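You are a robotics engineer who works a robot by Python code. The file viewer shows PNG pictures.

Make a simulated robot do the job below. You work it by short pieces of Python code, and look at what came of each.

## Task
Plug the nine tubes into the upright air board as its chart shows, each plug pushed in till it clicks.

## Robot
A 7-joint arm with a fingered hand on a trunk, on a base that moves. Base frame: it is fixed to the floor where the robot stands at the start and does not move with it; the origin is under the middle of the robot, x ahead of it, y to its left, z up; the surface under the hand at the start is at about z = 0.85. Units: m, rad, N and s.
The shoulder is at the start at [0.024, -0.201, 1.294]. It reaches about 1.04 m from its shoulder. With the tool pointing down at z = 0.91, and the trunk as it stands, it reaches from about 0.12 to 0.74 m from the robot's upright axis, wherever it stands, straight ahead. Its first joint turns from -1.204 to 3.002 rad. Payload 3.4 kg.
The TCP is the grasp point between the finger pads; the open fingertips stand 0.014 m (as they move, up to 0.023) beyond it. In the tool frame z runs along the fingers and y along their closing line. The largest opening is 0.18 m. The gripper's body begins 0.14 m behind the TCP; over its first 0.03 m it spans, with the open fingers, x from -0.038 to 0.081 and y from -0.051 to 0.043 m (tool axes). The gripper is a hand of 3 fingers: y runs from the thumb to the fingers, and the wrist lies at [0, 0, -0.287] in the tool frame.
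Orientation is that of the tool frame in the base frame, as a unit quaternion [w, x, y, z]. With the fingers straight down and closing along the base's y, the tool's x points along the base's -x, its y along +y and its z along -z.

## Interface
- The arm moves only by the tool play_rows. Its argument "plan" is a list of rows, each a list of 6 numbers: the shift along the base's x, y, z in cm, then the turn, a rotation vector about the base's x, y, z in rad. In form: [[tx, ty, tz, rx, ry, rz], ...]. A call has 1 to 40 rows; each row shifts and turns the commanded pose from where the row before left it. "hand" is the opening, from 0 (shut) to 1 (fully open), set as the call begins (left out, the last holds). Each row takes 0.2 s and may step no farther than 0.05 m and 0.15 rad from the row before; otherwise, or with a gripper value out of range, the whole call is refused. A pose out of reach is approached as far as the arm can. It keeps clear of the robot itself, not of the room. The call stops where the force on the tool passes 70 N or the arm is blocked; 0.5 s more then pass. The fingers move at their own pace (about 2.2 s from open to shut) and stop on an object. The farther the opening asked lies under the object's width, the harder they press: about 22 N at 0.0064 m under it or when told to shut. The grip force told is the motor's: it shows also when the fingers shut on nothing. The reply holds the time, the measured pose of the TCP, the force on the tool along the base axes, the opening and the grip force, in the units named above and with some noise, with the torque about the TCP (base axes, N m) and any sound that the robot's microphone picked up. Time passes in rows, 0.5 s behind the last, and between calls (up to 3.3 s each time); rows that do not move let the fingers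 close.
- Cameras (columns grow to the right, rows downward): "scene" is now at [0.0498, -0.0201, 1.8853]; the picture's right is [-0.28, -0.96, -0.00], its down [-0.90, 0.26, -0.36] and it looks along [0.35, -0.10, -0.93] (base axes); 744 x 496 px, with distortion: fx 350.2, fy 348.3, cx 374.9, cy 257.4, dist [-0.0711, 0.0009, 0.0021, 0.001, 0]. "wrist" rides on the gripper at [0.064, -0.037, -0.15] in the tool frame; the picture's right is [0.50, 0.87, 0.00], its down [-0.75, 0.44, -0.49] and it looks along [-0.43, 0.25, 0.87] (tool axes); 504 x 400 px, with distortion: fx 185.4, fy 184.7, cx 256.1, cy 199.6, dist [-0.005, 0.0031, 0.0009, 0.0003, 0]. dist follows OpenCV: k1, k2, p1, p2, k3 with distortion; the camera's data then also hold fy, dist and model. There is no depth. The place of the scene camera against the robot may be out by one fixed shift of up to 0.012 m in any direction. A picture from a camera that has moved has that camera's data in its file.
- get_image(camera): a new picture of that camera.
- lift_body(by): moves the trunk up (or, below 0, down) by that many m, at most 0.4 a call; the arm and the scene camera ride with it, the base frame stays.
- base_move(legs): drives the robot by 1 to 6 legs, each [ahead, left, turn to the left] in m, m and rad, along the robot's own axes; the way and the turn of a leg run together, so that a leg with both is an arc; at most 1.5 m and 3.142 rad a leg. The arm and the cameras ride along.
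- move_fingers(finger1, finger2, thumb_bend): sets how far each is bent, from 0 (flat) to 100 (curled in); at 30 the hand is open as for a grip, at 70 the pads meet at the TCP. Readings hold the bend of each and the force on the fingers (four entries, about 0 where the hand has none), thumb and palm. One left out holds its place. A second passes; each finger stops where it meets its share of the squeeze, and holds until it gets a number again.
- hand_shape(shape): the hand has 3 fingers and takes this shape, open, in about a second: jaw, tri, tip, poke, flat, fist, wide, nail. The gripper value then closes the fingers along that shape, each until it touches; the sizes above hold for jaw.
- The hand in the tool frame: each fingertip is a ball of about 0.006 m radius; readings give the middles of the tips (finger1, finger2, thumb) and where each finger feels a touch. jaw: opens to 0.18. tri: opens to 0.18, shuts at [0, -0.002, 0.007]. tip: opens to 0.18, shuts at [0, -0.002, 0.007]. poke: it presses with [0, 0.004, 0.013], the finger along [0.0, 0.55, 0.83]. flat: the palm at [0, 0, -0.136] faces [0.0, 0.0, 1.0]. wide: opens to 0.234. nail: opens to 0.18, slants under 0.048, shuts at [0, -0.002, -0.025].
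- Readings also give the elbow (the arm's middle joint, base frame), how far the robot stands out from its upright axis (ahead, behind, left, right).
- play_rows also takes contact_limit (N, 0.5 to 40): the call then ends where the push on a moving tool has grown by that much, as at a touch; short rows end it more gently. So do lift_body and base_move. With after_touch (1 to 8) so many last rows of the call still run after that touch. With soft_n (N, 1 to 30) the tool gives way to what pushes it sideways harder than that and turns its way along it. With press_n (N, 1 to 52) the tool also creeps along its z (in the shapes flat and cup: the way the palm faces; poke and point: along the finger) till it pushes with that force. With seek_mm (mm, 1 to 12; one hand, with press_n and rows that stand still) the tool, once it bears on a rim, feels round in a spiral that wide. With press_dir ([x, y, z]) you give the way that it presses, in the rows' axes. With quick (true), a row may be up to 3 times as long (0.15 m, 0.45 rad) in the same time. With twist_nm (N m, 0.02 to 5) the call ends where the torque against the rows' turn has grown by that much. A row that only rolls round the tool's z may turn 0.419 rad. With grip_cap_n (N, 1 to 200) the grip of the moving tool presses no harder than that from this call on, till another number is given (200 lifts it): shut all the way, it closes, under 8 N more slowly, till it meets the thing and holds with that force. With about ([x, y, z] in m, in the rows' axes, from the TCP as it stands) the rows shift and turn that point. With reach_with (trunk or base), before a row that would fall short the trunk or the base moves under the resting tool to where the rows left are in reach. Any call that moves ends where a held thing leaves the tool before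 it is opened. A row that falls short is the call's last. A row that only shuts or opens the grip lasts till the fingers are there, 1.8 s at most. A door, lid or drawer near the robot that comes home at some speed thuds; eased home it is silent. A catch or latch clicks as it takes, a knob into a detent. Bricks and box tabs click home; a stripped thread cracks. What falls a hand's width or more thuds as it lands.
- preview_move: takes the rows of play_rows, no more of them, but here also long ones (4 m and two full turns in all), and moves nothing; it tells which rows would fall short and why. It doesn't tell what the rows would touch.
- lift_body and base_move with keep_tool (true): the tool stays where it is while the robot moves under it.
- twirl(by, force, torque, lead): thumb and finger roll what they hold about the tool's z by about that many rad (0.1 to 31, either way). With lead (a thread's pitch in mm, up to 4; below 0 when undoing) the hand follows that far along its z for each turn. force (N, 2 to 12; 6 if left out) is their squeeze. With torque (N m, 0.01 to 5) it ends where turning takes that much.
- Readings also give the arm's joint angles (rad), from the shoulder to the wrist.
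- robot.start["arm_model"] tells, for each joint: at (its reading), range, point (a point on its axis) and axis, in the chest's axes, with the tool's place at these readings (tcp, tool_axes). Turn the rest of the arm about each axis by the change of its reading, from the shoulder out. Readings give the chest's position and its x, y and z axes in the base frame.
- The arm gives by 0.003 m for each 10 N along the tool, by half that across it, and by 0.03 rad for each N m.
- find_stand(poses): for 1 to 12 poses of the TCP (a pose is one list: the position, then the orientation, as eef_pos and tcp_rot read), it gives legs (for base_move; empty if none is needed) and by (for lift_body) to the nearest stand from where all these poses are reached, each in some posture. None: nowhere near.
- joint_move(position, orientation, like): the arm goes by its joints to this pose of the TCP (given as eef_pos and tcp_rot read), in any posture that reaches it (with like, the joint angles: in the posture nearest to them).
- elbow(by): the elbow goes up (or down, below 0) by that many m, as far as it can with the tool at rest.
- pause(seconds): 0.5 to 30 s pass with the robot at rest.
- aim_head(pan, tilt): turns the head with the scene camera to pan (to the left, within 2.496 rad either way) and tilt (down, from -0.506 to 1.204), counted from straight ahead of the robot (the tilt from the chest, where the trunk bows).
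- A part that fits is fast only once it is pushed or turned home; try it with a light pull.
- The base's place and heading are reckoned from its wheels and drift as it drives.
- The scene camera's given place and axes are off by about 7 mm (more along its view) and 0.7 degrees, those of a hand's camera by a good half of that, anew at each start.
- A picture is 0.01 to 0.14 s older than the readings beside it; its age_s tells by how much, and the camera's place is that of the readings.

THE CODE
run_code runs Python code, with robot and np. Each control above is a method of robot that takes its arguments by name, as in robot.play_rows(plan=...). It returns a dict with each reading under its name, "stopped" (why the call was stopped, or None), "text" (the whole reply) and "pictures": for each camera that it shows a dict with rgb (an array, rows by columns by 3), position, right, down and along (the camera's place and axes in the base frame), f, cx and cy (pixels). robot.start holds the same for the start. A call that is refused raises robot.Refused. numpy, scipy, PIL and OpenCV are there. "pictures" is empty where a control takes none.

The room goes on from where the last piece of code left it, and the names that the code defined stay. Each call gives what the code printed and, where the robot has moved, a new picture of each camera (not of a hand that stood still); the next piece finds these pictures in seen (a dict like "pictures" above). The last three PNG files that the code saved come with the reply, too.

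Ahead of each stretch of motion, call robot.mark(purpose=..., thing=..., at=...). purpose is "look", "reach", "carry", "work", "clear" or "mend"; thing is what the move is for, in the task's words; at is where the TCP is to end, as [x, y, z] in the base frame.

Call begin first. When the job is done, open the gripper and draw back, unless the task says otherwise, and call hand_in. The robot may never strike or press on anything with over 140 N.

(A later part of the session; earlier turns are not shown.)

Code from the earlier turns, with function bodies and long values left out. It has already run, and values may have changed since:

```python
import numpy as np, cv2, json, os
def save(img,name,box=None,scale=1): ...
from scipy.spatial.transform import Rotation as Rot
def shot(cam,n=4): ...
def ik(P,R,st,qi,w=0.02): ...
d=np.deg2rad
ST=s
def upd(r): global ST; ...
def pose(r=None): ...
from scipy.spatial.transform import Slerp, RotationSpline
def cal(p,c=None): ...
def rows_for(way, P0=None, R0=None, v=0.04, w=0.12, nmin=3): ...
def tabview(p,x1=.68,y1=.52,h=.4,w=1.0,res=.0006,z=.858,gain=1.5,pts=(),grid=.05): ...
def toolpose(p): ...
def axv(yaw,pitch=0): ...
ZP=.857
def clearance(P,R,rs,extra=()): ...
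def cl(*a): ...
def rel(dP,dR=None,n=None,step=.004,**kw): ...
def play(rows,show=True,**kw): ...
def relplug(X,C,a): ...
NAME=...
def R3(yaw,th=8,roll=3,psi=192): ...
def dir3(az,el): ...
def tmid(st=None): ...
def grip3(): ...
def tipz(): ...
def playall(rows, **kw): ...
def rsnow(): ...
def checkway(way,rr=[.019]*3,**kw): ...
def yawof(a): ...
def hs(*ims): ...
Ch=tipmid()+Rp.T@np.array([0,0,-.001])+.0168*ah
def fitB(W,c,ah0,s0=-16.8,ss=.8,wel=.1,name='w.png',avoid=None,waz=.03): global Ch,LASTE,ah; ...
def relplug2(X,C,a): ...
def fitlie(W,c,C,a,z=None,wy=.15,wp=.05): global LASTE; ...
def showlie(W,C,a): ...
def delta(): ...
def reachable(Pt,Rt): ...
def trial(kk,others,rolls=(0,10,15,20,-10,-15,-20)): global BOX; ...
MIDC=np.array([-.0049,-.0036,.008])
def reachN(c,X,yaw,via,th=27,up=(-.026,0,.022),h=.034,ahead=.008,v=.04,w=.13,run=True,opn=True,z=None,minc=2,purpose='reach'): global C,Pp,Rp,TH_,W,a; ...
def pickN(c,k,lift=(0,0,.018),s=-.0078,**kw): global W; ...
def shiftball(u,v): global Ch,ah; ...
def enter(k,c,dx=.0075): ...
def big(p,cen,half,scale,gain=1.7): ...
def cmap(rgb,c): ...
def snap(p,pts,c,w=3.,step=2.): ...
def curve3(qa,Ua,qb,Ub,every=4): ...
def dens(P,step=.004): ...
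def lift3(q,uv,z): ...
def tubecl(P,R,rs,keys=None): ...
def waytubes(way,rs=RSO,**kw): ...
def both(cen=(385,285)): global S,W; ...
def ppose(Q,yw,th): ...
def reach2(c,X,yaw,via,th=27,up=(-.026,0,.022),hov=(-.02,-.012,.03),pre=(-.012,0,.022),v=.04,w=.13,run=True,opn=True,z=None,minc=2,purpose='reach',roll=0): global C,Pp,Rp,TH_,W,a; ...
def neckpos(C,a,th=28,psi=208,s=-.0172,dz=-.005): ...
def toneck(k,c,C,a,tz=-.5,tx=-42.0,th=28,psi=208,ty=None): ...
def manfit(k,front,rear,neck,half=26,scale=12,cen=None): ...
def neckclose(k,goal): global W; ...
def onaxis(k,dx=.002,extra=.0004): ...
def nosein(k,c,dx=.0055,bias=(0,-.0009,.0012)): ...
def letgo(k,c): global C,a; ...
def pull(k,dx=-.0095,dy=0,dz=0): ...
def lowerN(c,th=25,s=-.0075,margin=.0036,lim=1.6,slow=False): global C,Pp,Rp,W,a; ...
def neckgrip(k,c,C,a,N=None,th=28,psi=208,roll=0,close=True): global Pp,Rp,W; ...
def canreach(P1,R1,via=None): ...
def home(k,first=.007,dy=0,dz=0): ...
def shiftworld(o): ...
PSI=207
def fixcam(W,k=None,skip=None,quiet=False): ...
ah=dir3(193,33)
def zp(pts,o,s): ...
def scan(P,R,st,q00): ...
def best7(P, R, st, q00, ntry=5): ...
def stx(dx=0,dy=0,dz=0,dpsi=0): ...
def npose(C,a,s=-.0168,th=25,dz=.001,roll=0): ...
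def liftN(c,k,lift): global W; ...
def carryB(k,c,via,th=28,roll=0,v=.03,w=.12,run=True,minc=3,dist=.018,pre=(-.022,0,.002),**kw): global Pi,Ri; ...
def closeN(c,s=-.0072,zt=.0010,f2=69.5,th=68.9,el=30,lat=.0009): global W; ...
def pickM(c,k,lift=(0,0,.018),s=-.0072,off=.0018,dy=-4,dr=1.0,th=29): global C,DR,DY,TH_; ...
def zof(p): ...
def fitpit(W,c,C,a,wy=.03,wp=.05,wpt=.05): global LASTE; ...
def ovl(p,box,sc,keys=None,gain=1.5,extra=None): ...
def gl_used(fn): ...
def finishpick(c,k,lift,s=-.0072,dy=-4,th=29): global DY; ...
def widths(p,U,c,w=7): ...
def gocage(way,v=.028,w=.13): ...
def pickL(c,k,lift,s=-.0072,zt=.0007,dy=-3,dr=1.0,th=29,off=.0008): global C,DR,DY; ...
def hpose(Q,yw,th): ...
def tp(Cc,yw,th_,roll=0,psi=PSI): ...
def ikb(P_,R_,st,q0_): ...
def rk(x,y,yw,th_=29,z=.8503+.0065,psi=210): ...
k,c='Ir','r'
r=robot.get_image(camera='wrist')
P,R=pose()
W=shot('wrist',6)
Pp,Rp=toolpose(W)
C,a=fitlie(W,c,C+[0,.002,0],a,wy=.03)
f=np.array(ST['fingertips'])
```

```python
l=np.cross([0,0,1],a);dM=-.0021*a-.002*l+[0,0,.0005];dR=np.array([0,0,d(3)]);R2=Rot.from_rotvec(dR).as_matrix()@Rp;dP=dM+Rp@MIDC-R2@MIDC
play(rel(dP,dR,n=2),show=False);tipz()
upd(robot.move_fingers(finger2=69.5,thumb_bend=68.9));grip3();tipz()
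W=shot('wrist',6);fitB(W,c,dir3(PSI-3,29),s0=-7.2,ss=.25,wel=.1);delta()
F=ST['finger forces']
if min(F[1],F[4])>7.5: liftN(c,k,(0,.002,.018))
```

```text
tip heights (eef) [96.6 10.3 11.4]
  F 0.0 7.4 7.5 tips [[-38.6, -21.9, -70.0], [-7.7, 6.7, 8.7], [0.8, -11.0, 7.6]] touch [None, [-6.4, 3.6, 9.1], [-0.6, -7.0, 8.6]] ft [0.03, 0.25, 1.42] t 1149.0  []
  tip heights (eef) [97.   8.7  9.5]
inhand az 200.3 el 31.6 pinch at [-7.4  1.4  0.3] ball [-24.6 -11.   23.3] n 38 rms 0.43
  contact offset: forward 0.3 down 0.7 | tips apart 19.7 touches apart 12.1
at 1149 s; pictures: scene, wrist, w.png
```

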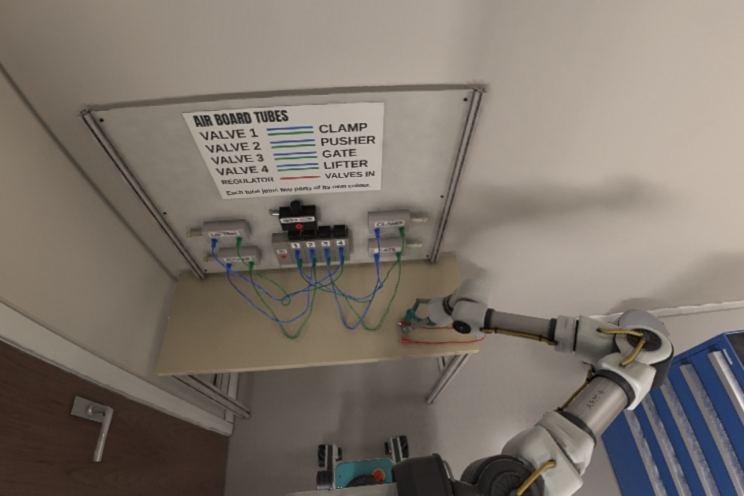

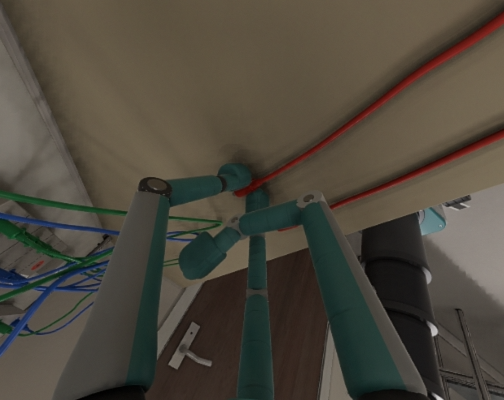

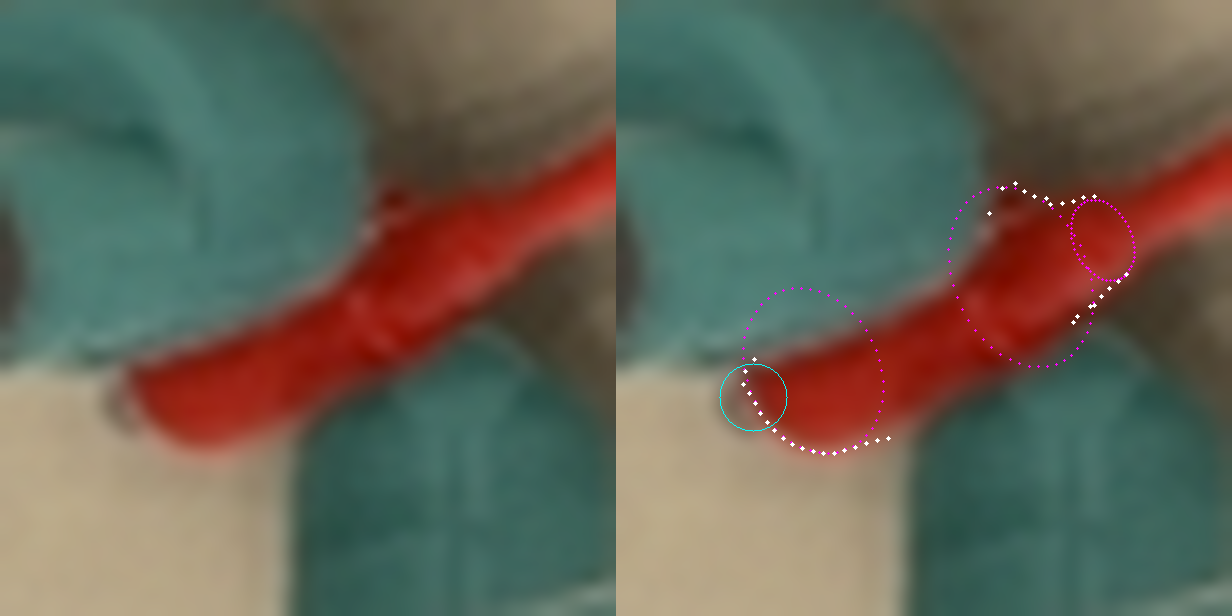

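```python
upd(robot.move_fingers(finger2=66.4,thumb_bend=66.0));tipz()
def f1h(): P,R=pose();return ((P+R@np.array(ST['fingertips'][0]))[2]-.8503)*1e3
play(rel([0,0,(94.7-f1h())/1e3],n=2),show=False);grip3();tipz()
```

```text
tip heights (eef) [95.4 11.1  9.8]
  F 0.0 0.0 0.0 tips [[-38.6, -21.9, -70.0], [-14.1, 7.4, 7.1], [0.7, -16.0, 6.7]] touch [None, None, None] ft [0.1, -0.9, 0.1] t 1150.8  []
  tip heights (eef) [95.3 11.2  9.7]
at 1151 s; pictures: scene, wrist
```

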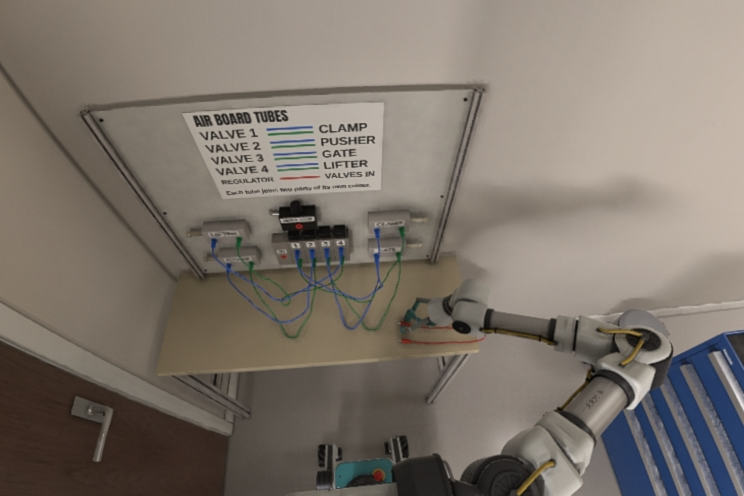

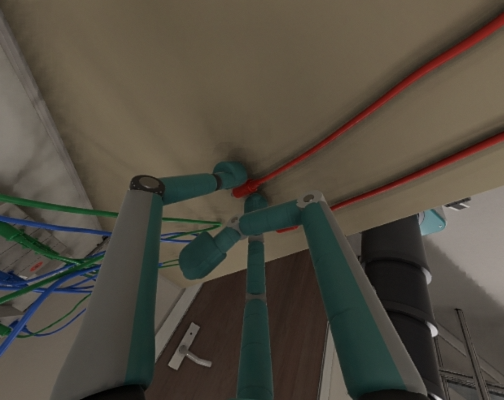

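```python
play(rel([0,0,-.0013],n=2),show=False);grip3()
upd(robot.move_fingers(finger2=69.5,thumb_bend=68.9));grip3();tipz()
W=shot('wrist',6);fitB(W,c,dir3(PSI-3,29),s0=-7.2,ss=.25,wel=.1);delta()
F=ST['finger forces']
if min(F[1],F[4])>7.5 and ST['mean force'][2]>1.9: liftN(c,k,(0,.002,.018))
```

```text
F 0.0 0.1 0.1 tips [[-38.6, -21.9, -70.0], [-14.1, 7.4, 7.1], [0.7, -16.0, 6.7]] touch [None, None, None] ft [-0.7, 0.8, 0.7] t 1151.6  []
  F 0.0 9.9 8.5 tips [[-38.6, -21.9, -70.0], [-9.0, 6.8, 7.4], [0.8, -10.5, 8.0]] touch [None, [-7.2, 4.4, 9.4], [-0.1, -7.9, 9.0]] ft [0.29, 0.32, 1.95] t 1152.7  []
  tip heights (eef) [94.   7.4  6.1]
inhand az 201.5 el 30.2 pinch at [-7.8  0.2  0.1] ball [-25.7 -10.7  23.2] n 35 rms 0.18
  contact offset: forward 0.4 down 1.5 | tips apart 19.9 touches apart 14.2
  F 0.0 8.0 7.7 tips [[-38.6, -21.9, -70.0], [-5.5, 9.3, 8.7], [0.8, -10.5, 8.0]] touch [None, [-5.4, 5.5, 8.3], [0.0, -7.0, 8.6]] ft [-0.5, 0.8, -0.7] t 1154.0  []
inhand az 189.8 el 32.5 pinch at [-6.7  0.5  0.1] ball [-24.6  -5.   22.8] n 35 rms 0.25
  contact offset: forward 0.4 down -0.1 | tips apart 20.8 touches apart 13.6
at 1154 s; pictures: scene, wrist, w.png
```

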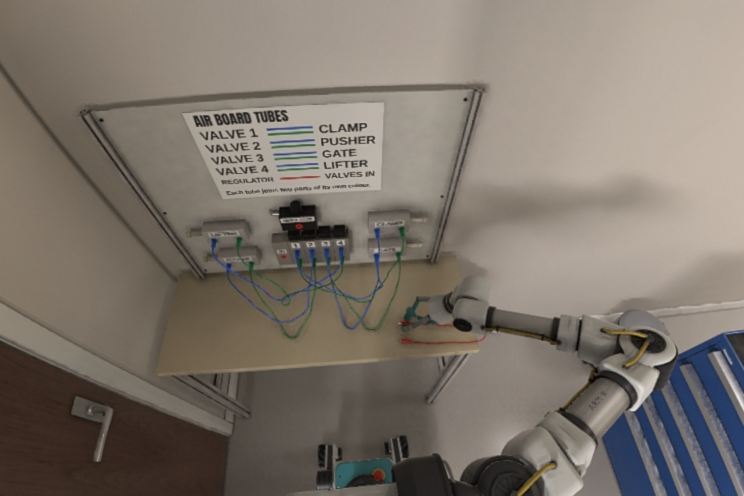

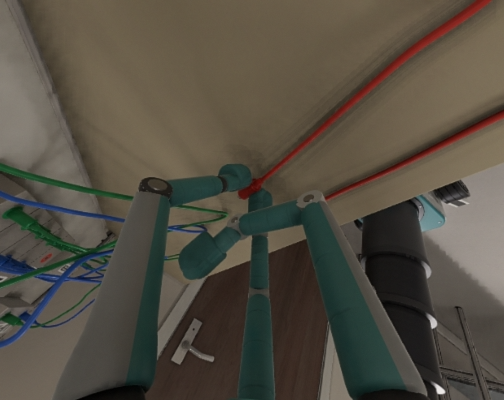

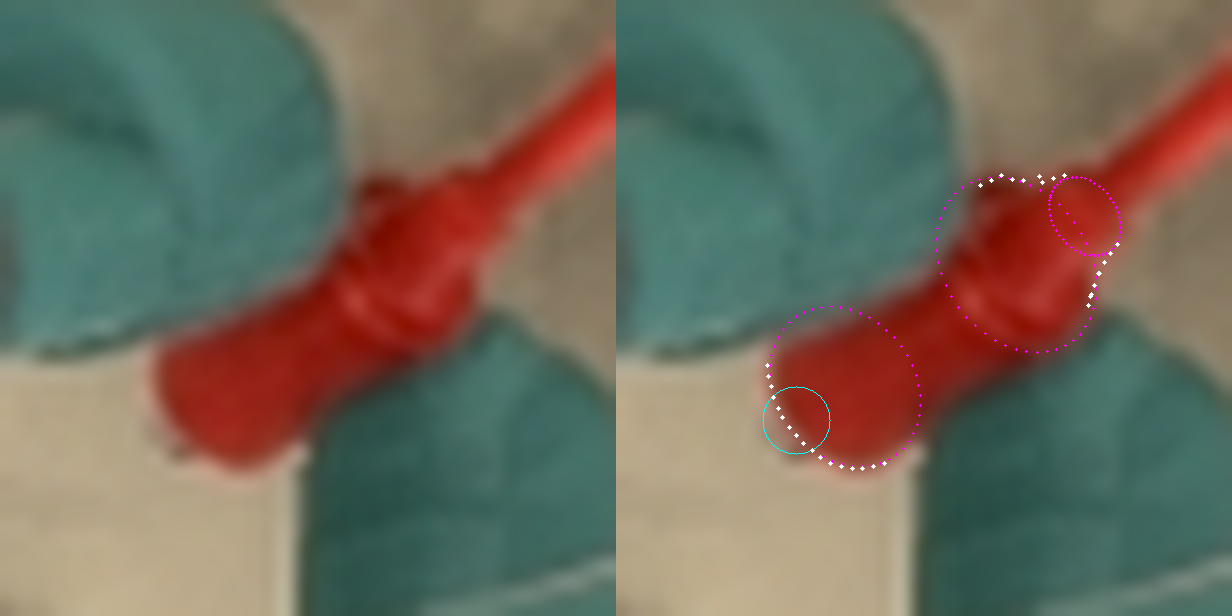

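```python
P,R=pose();print(P,yawof(R@ah))
via=[((.40,-.22,.945),.08),((.405,-.10,1.015),.3),((.41,.04,1.055),.55),((.435,.155,1.06),.8)]
for rl in (-6,-10,-14):
    print(rl);carryB(k,c,via,th=30,roll=rl,v=.03,dist=.012,pre=(-.022,.004,.014),run=False)
```

```text
[ 0.3878 -0.2717  0.8796] 84.23710642096606
-6
  way: 24 rows, least clearance t1b 5.8 #48 at row 23 | every row is in reach
  tubes {'LGl': (17.6, 21, 20), 'RB': (13.4, 48, 23)}
at hole t1b 7.1 #48 home valves 5.2 #21 sight [ 0.8   0.16 -0.58] [0.544 0.104 1.011]
NOT RUN
-10
  way: 24 rows, least clearance t1b 8.8 #47 at row 23 | every row is in reach
  tubes {'LGl': (16.9, 21, 20), 'RB': (16.3, 47, 23)}
at hole t1b 9.6 #48 home valves 5.2 #21 sight [ 0.8   0.12 -0.59] [0.544 0.105 1.011]
NOT RUN
-14
  way: 24 rows, least clearance t1b 11.6 #47 at row 23 | every row is in reach
  tubes {'LGl': (16.2, 21, 20), 'RB': (19.1, 47, 23)}
at hole t1b 12.3 #48 home valves 5.2 #21 sight [ 0.8   0.08 -0.6 ] [0.544 0.106 1.011]
NOT RUN
at 1154 s; pictures: scene, wrist
```

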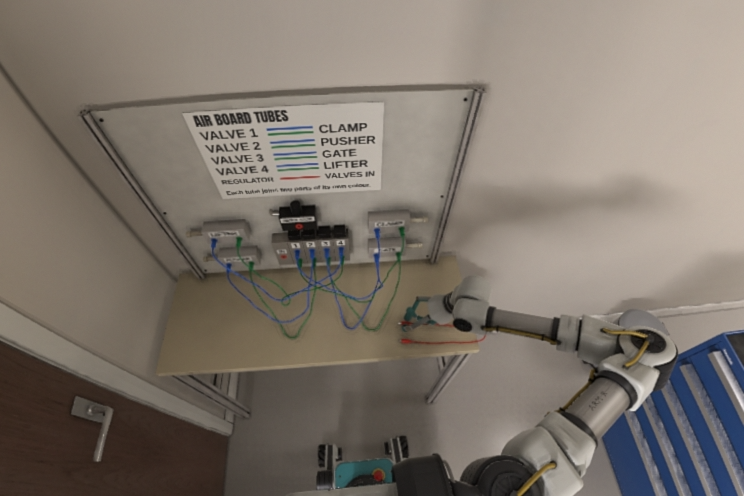

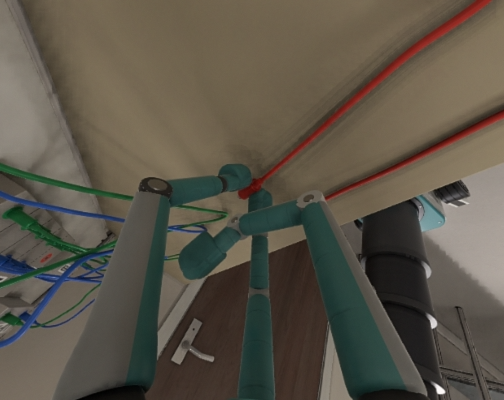

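```python
Ri=R3(0,30,-9,yawof(ah)%360);P,R=pose();sl=Slerp([0,1],Rot.from_matrix([R,Ri]))
way=[(np.array(p_,float),sl(t_).as_matrix()) for p_,t_ in via[:3]]
ok=checkway(way,rsnow(),v=.028,w=.12);waytubes(way,rsnow(),v=.028,w=.12)
robot.mark(purpose='carry',thing='plug to port '+NAME[k],at=[.544,.105,1.011])
playall(rows_for(way,v=.028,w=.12));grip3();delta()
W=shot('wrist',4);S=shot('scene',6);save(tabview(cal(S),x1=.64,y1=.2,h=.40,w=.72,res=.0006,z=.856),'s.png')
fitB(W,c,ah,s0=-6.5,ss=.35,wel=.08)
```

```text
way: 16 rows, least clearance tGg 69.7 #55 at row 2 | every row is in reach
  tubes {}
  F 0.0 8.0 7.6 tips [[-38.6, -21.9, -70.0], [-4.3, 9.3, 7.2], [0.8, -10.5, 8.0]] touch [None, [-3.5, 5.1, 8.0], [0.3, -7.3, 7.6]] ft [0.3, -0.3, -0.2] t 1157.8  []
  contact offset: forward 0.1 down 0.2 | tips apart 20.5 touches apart 13.0
inhand az 180.6 el 27.7 pinch at [-5.7  0.2  0.1] ball [-24.1  -1.6  19.8] n 32 rms 0.26
at 1160 s; pictures: scene, wrist, s.png, w.png
```

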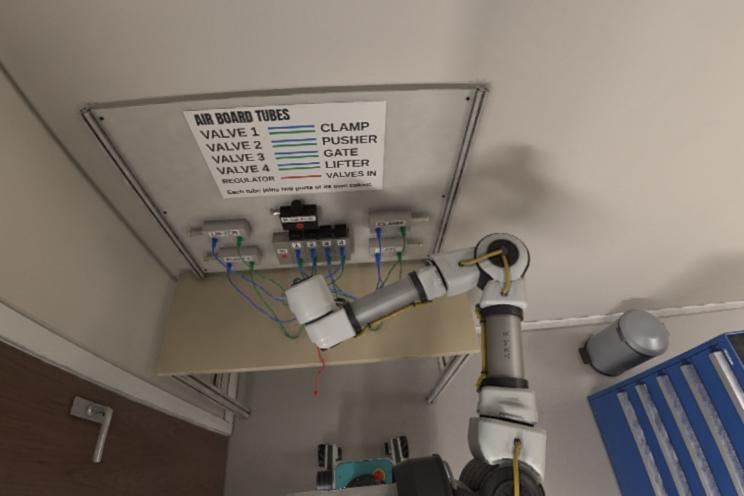

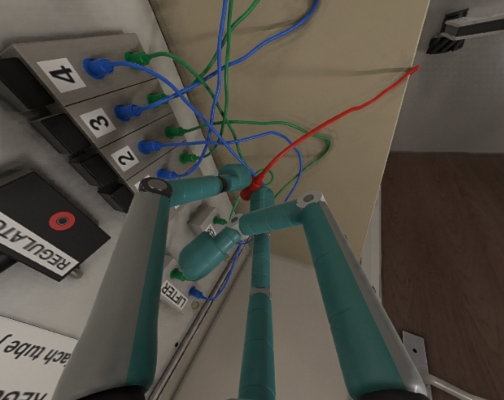

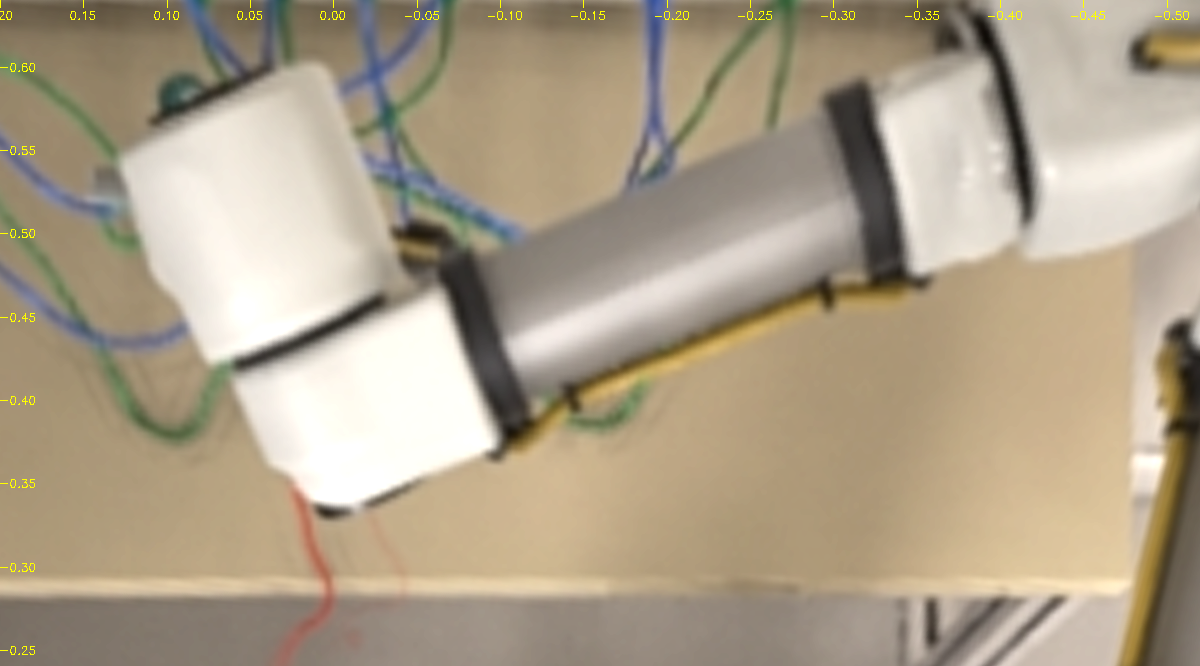

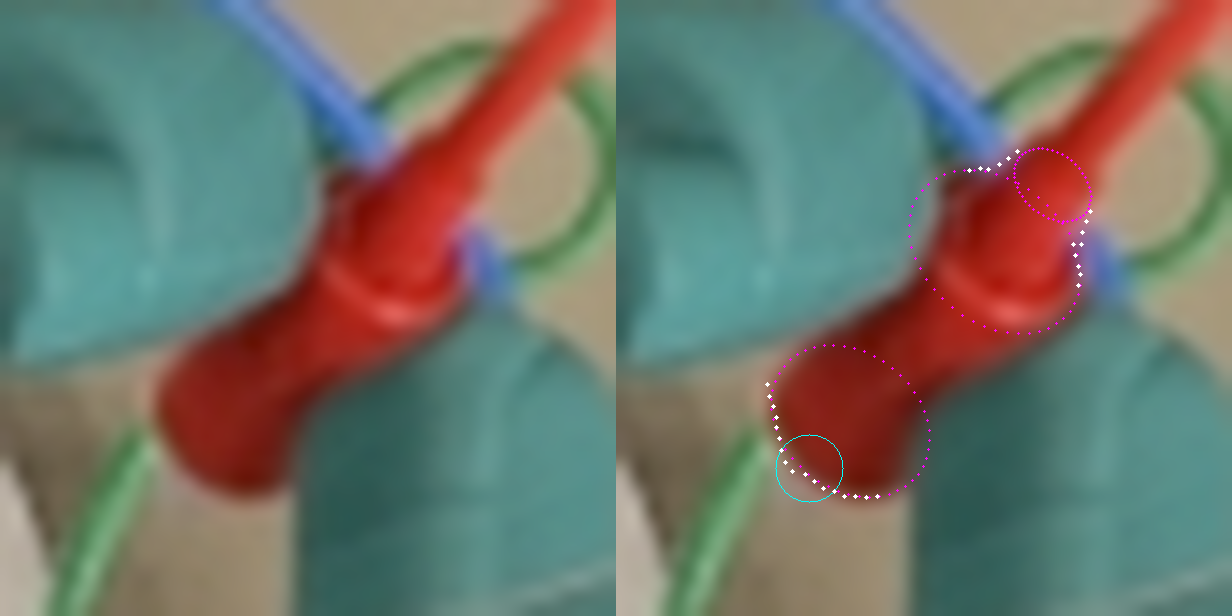

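```python
via=[((.47,.08,1.095),.45),((.515,.10,1.08),.8)]
for rl in (-10,-15):
    print(rl);carryB(k,c,via,th=27,roll=rl,v=.022,dist=.012,pre=(-.012,.002,.018),run=False)
print(ST['joint angles'])
```

```text
-10
  way: 12 rows, least clearance t1b 8.1 #48 at row 11 | every row is in reach
  tubes {'LGl': (22.7, 13, 11), 'RB': (15.9, 48, 11)}
at hole t1b 8.4 #50 home valves -0.6 #29 sight [ 0.8   0.07 -0.6 ] [0.546 0.107 1.011]
NOT RUN
-15
  way: 12 rows, least clearance t1b 11.9 #47 at row 11 | every row is in reach
  tubes {'LGl': (18.1, 13, 11), 'RB': (19.4, 47, 11)}
at hole valves 9.9 #29 home valves 0.1 #27 sight [ 0.8   0.02 -0.61] [0.546 0.108 1.01 ]
NOT RUN
[1.754, 0.314, -1.773, 2.201, 1.07, -1.33, -0.457]
at 1164 s; pictures: scene, wrist
```

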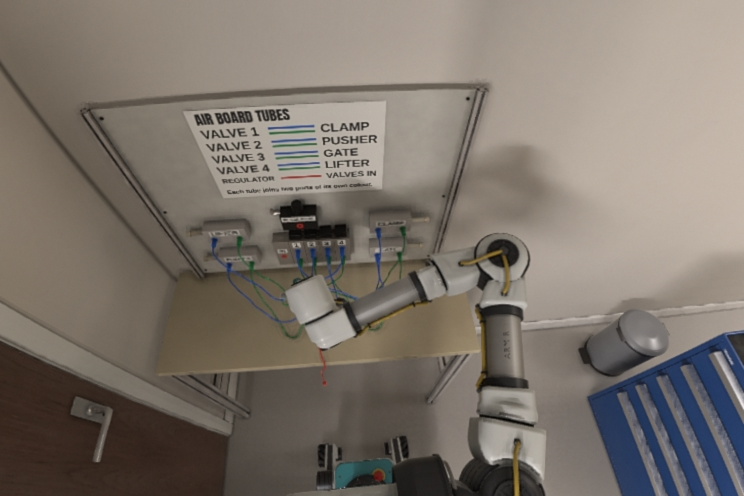

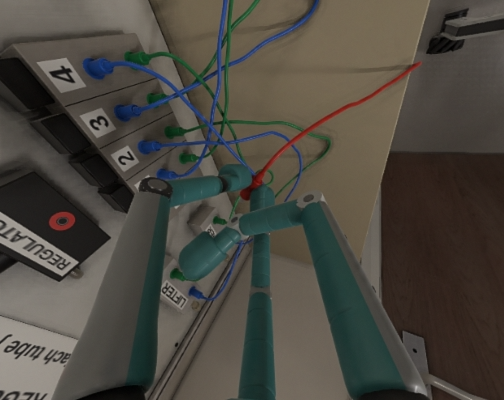

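```python
upd(robot.pause(seconds=1));grip3();delta()
W=shot('wrist',6);fitB(W,c,ah,s0=-6,ss=.35,wel=.08)
if tmid() is not None and min(ST['finger forces'][1],ST['finger forces'][4])>7:
    carryB(k,c,via,th=28,roll=-12,v=.02,dist=.013,pre=(-.012,.002,.018),s0=-6,ss=.4,wel=.08,waz=.05);delta()
```

```text
F 0.0 7.0 6.5 tips [[-38.6, -21.9, -70.0], [-1.3, 8.5, 6.2], [-0.4, -10.3, 7.1]] touch [None, [-2.5, 5.4, 12.5], [-0.9, -7.1, 8.4]] ft [-0.03, -0.05, -0.24] t 1167.4  []
  contact offset: forward 2.5 down 3.0 | tips apart 18.8 touches apart 13.3
inhand az 183.1 el 16.7 pinch at [-4.7  0.8  0.1] ball [-25.1  -3.   17.6] n 41 rms 0.26
at 1167 s; pictures: scene, wrist, w.png
```

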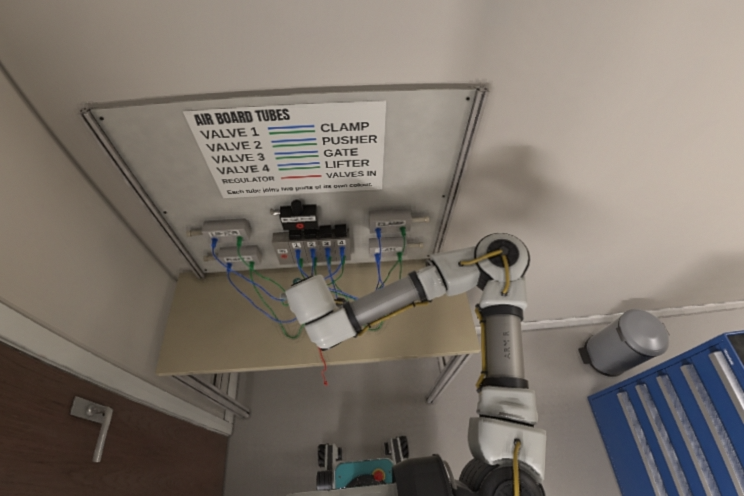

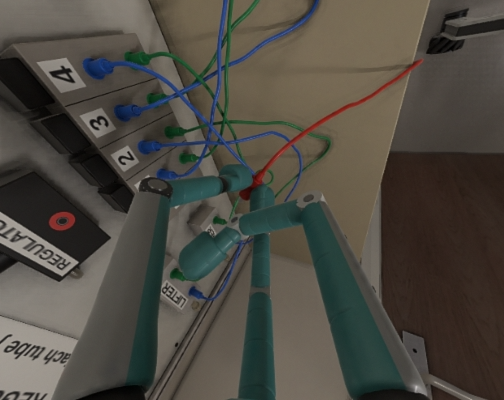

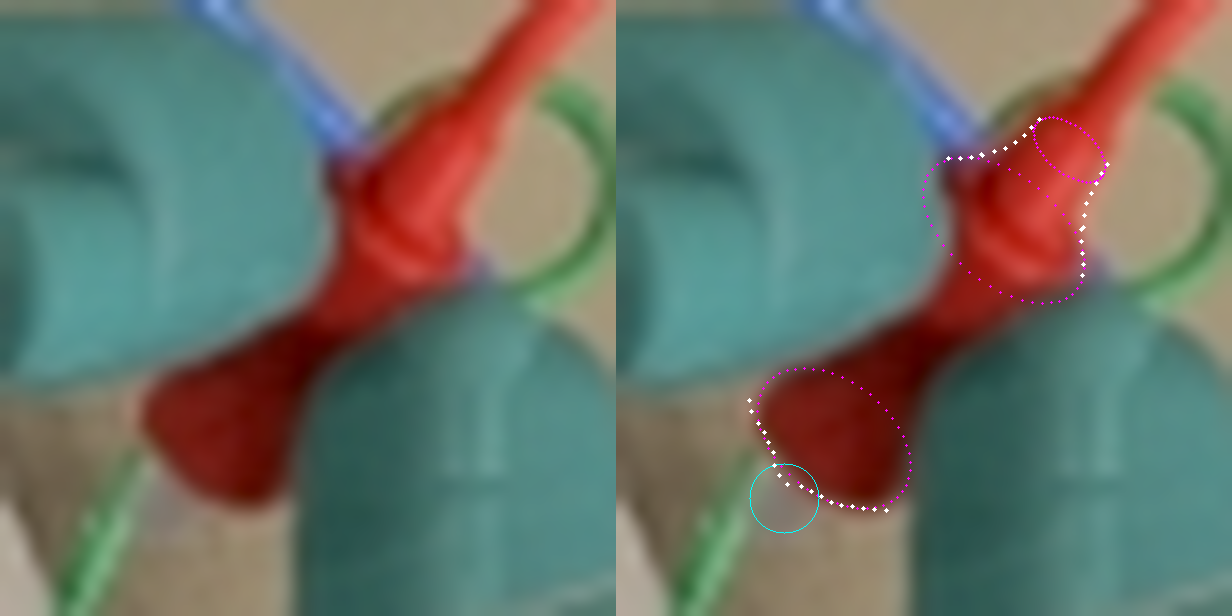

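```python
P,R=pose();Rt=R3(-15,24,0,186);sl=Slerp([0,1],Rot.from_matrix([R,Rt]))
Pe=np.array([.535,-.365,.8503+.016])-Rt@np.array([-.001,-.001,.007])
way=[(np.array([.43,-.08,1.04]),sl(.45).as_matrix()),(np.array([.43,-.22,.99]),sl(.85).as_matrix()),(np.array([.47,-.33,.92]),sl(.99).as_matrix()),(Pe,Rt)]
rows=rows_for(way,v=.04,w=.13);P_,R_=P.copy(),R.copy();qq=np.array(ST['joint angles']);mc=99;me=0
for r_ in np.array(rows):
    P_=P_+r_[:3]/100;R_=Rot.from_rotvec(r_[3:]).as_matrix()@R_;mc=min(mc,clearance(P_,R_,rsnow())[0][1][0],min(v_[0] for v_ in tubecl(P_,R_,rsnow()).values()));qq,e_=ik(P_,R_,ST,qq);me=max(me,e_)
print(len(rows),mc,me,qq.round(2))
if mc>3:
    robot.mark(purpose='mend',thing='red tube: set the slipping plug down',at=Pe.round(3).tolist())
    play(rows,show=False);grip3();tipz()
```

```text
15 25.3 2.9640837355311555e-05 [ 1.48  0.92 -1.94  1.93  0.89 -1.12 -0.16]
  F 0.1 7.3 7.0 tips [[-38.6, -21.9, -70.0], [-1.3, 8.5, 6.2], [-0.4, -10.3, 7.1]] touch [None, [-1.4, 4.6, 13.6], [-0.3, -6.1, 9.2]] ft [0.5, 0.9, -0.3] t 1170.8  []
  tip heights (eef) [102.4  16.4  16. ]
at 1171 s; pictures: scene, wrist
```

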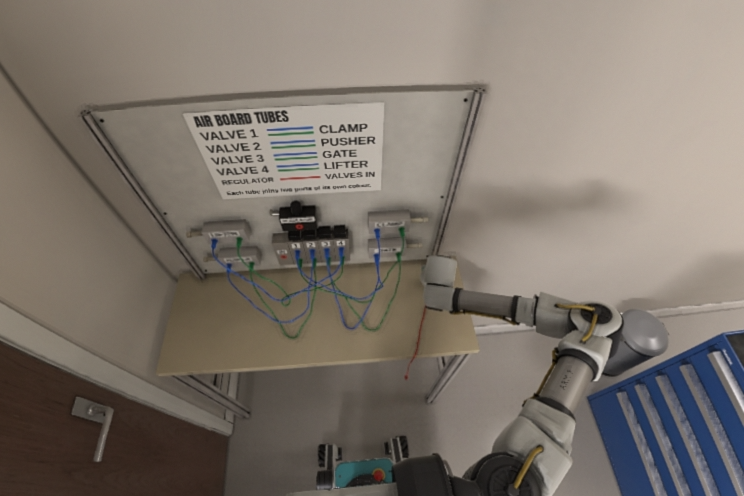

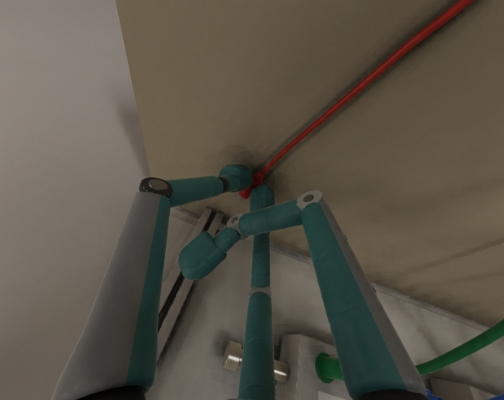

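```python
W=shot('wrist',6);S=shot('scene',6);Pp,Rp=toolpose(W)
fitB(W,c,ah,s0=-5,ss=.35,wel=.08);delta();aw=Rp@ah;print('yaw',yawof(aw),'pitch',np.rad2deg(np.arcsin(aw[2])),'C',Pp+Rp@Ch)
save(big(S,(425,335),(70,60),7),'s.png')
```

```text
inhand az 199.4 el 14.3 pinch at [0.8 2.1 0.4] ball [-17.5  -8.9  16.4] n 52 rms 0.36
  contact offset: forward 1.1 down 4.6 | tips apart 18.8 touches apart 11.6
yaw -28.39409297267963 pitch 9.09740220543179 C [ 0.5333 -0.3683  0.8602]
origin 355 275 scale 7
at 1173 s; pictures: w.png, s.png
```

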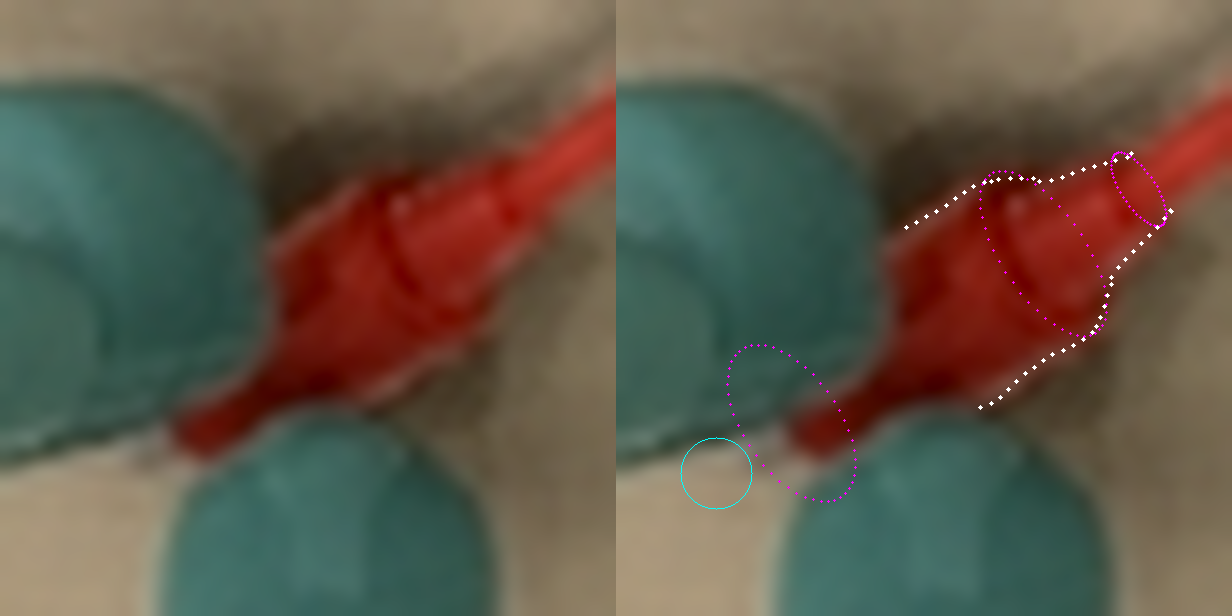

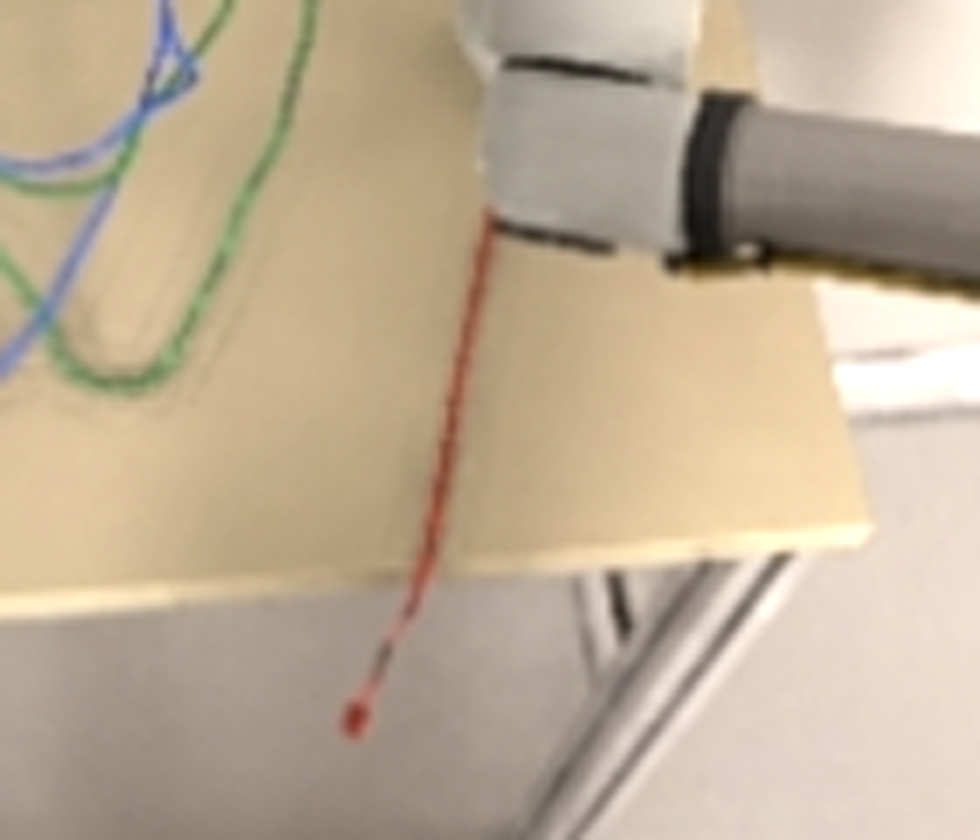

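```python
play(rel([-.001,0,-.009],n=6),contact_limit=3,show=False);grip3();tipz();delta()
W=shot('wrist',4);Pp,Rp=toolpose(W);save(big(W,(248,185),(45,40),10),'w.png')
```

```text
F 0.0 1.7 1.0 tips [[-38.6, -21.9, -70.0], [-6.1, 2.9, 7.1], [0.0, -11.7, 7.2]] touch [None, [-6.9, 0.4, 12.9], [0.2, -7.5, 11.0]] ft [0.3, 0.8, 1.0] t 1174.1 stopped in row 4: the force on the tool changed by as much as was asked; the commanded pose now lies on the row's line, as far along as the tool got []
  tip heights (eef) [100.   15.4  13.4]
  contact offset: forward 1.2 down 4.7 | tips apart 15.8 touches apart 10.8
origin 203 145 scale 10
at 1174 s; pictures: scene, wrist, w.png
```

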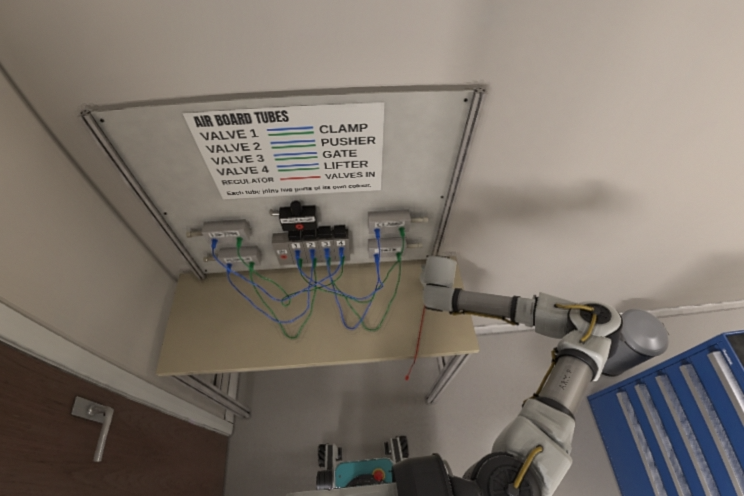

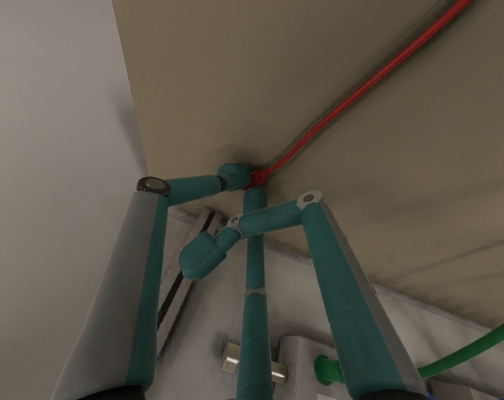

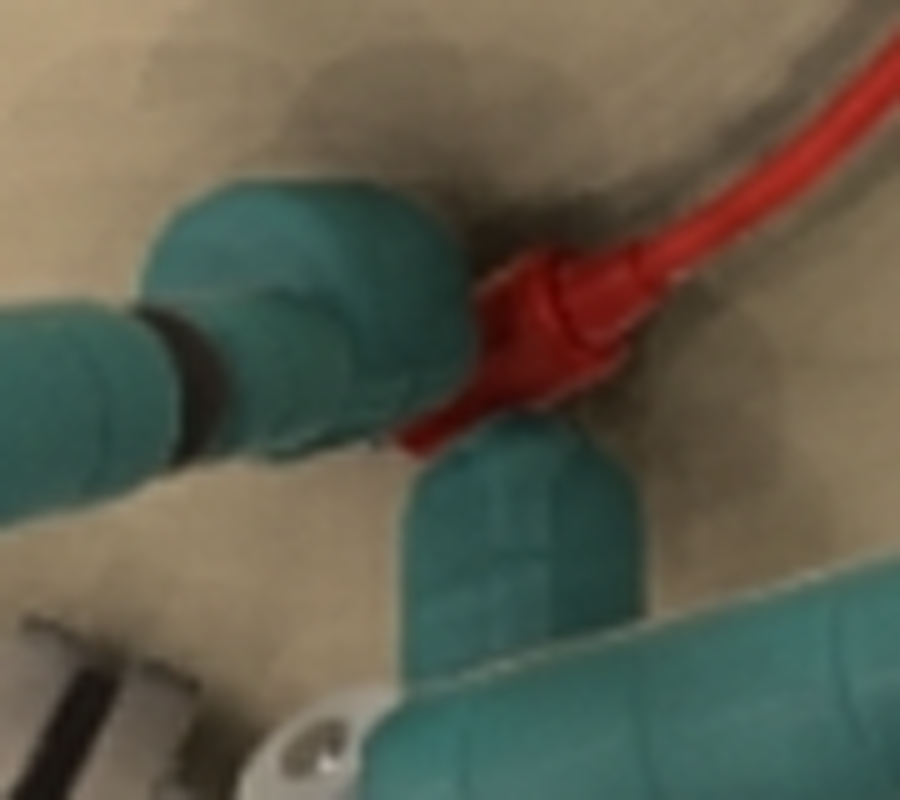

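```python
W=shot('wrist',8);Pp,Rp=toolpose(W);Pold=np.array([.5333,-.3683,.8602])-Rp@Ch;print('descent mm',((Pp-Pold)*1e3).round(1))
qo=cal(W)['position']+Pold-Pp;Co=np.array([.5333,-.3683,.8602]);Co=qo+(Co-qo)*(ZP-qo[2])/(Co[2]-qo[2]);print('old C on table',Co)
C,a=fitlie(W,c,Co,axv(-28),wy=.03);showlie(W,C,a);f=np.array(ST['fingertips']);print(relplug(Pp+f[1:]@Rp.T,C,a).tolist())
S=shot('scene',8);save(hs(cv2.resize(np.clip(W['rgb'][0:220,230:504]*1.6,0,255).astype(np.uint8),None,fx=3,fy=3),cv2.resize(np.clip(S['rgb'][285:395,380:460]*1.3,0,255).astype(np.uint8),None,fx=6,fy=6,interpolation=cv2.INTER_CUBIC)),'s.png')
```

```text
descent mm [ 1.3  2.3 -0.7]
old C on table [ 0.5365 -0.3682  0.857 ]
lying [ 536.1 -367.6  -28.3] n 43 rms 0.20
[[0.3, 7.4, 9.0], [-0.4, -8.3, 7.1]]
at 1174 s; pictures: w.png, s.png
```

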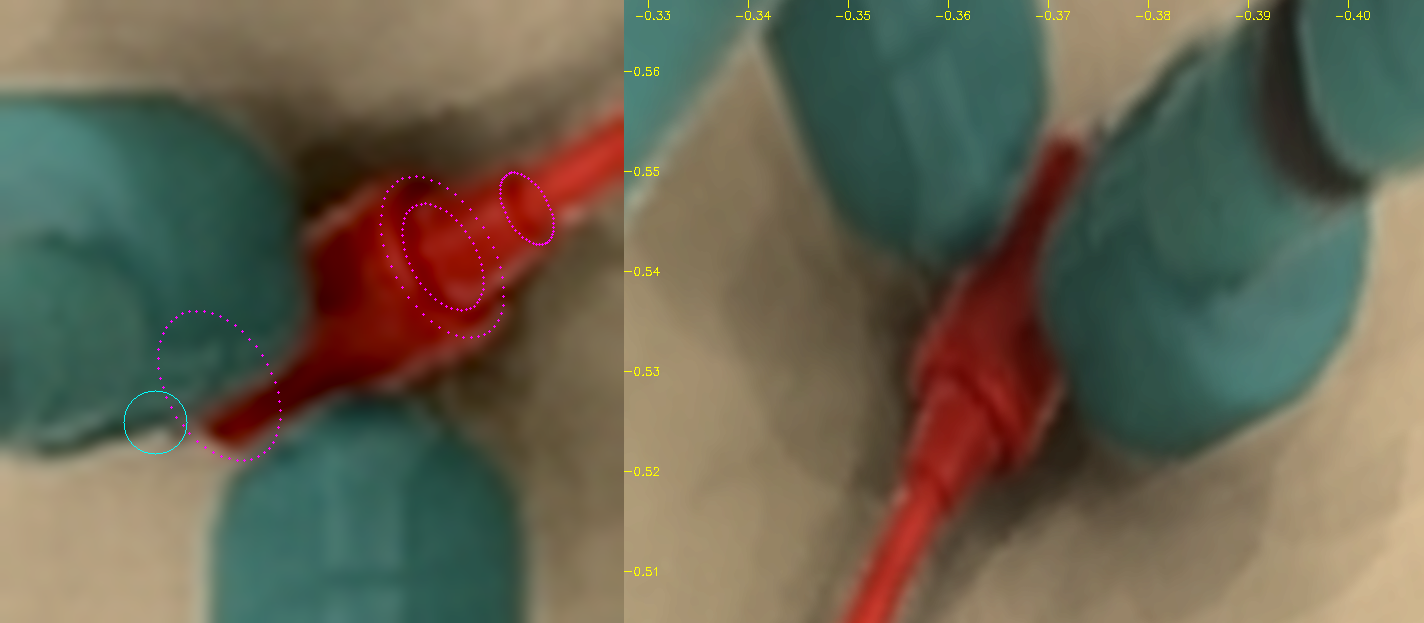

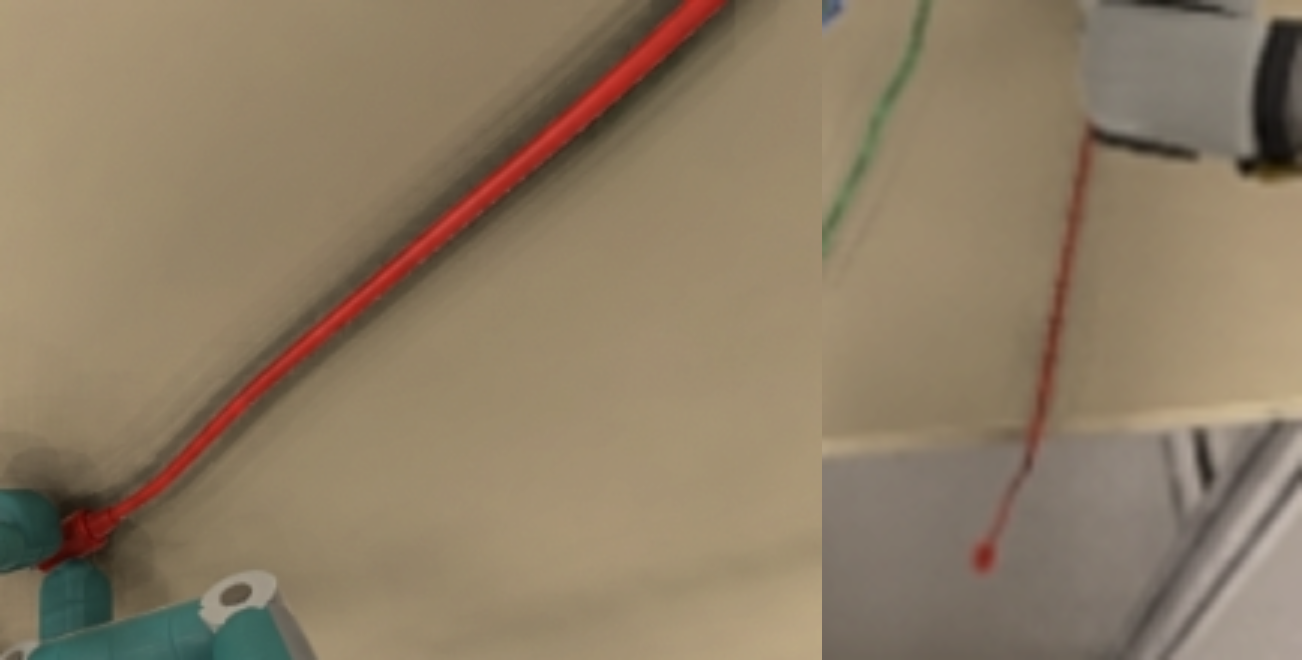

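```python
P,R=pose();dv=axv(-28)*.032;print(cl(P+dv,R,rsnow()))
robot.mark(purpose='mend',thing='red tube: slide the pinned plug away from the edge',at=(P+dv).round(3).tolist())
play([[0]*6]*3+rel(dv*.1,n=2)+rel(dv*.9,n=7),show=False,press_n=4.5,press_dir=[0,0,-1]);grip3();tipz();delta();print(ST['ft_force'])
W=shot('wrist',6);Pp,Rp=toolpose(W);C,a=fitlie(W,c,C+dv,a,wy=.03);showlie(W,C,a);f=np.array(ST['fingertips']);print(relplug(Pp+f[1:]@Rp.T,C,a).tolist())
```

```text
G 6.0 #34
  F 0.0 1.1 1.5 tips [[-38.6, -21.9, -70.0], [-8.0, 4.8, 8.4], [0.0, -12.5, 8.3]] touch [None, [-6.7, 2.0, 11.3], [-1.7, -6.7, 9.6]] ft [0.1, -0.8, 0.5] t 1176.0 stopped in row 7: the held thing left the tool; the commanded pose is now the measured one []
  tip heights (eef) [99.4 14.2 11.9]
  contact offset: forward 0.2 down 2.1 | tips apart 19.1 touches apart 10.2
[0.1, -0.8, 0.5]
few edges
lying [ 564.4 -382.6  -28.3] n 1 rms 0.65
[[-26.7, 9.1, 6.4], [-28.1, -9.7, 3.9]]
at 1176 s; pictures: scene, wrist, w.png
```

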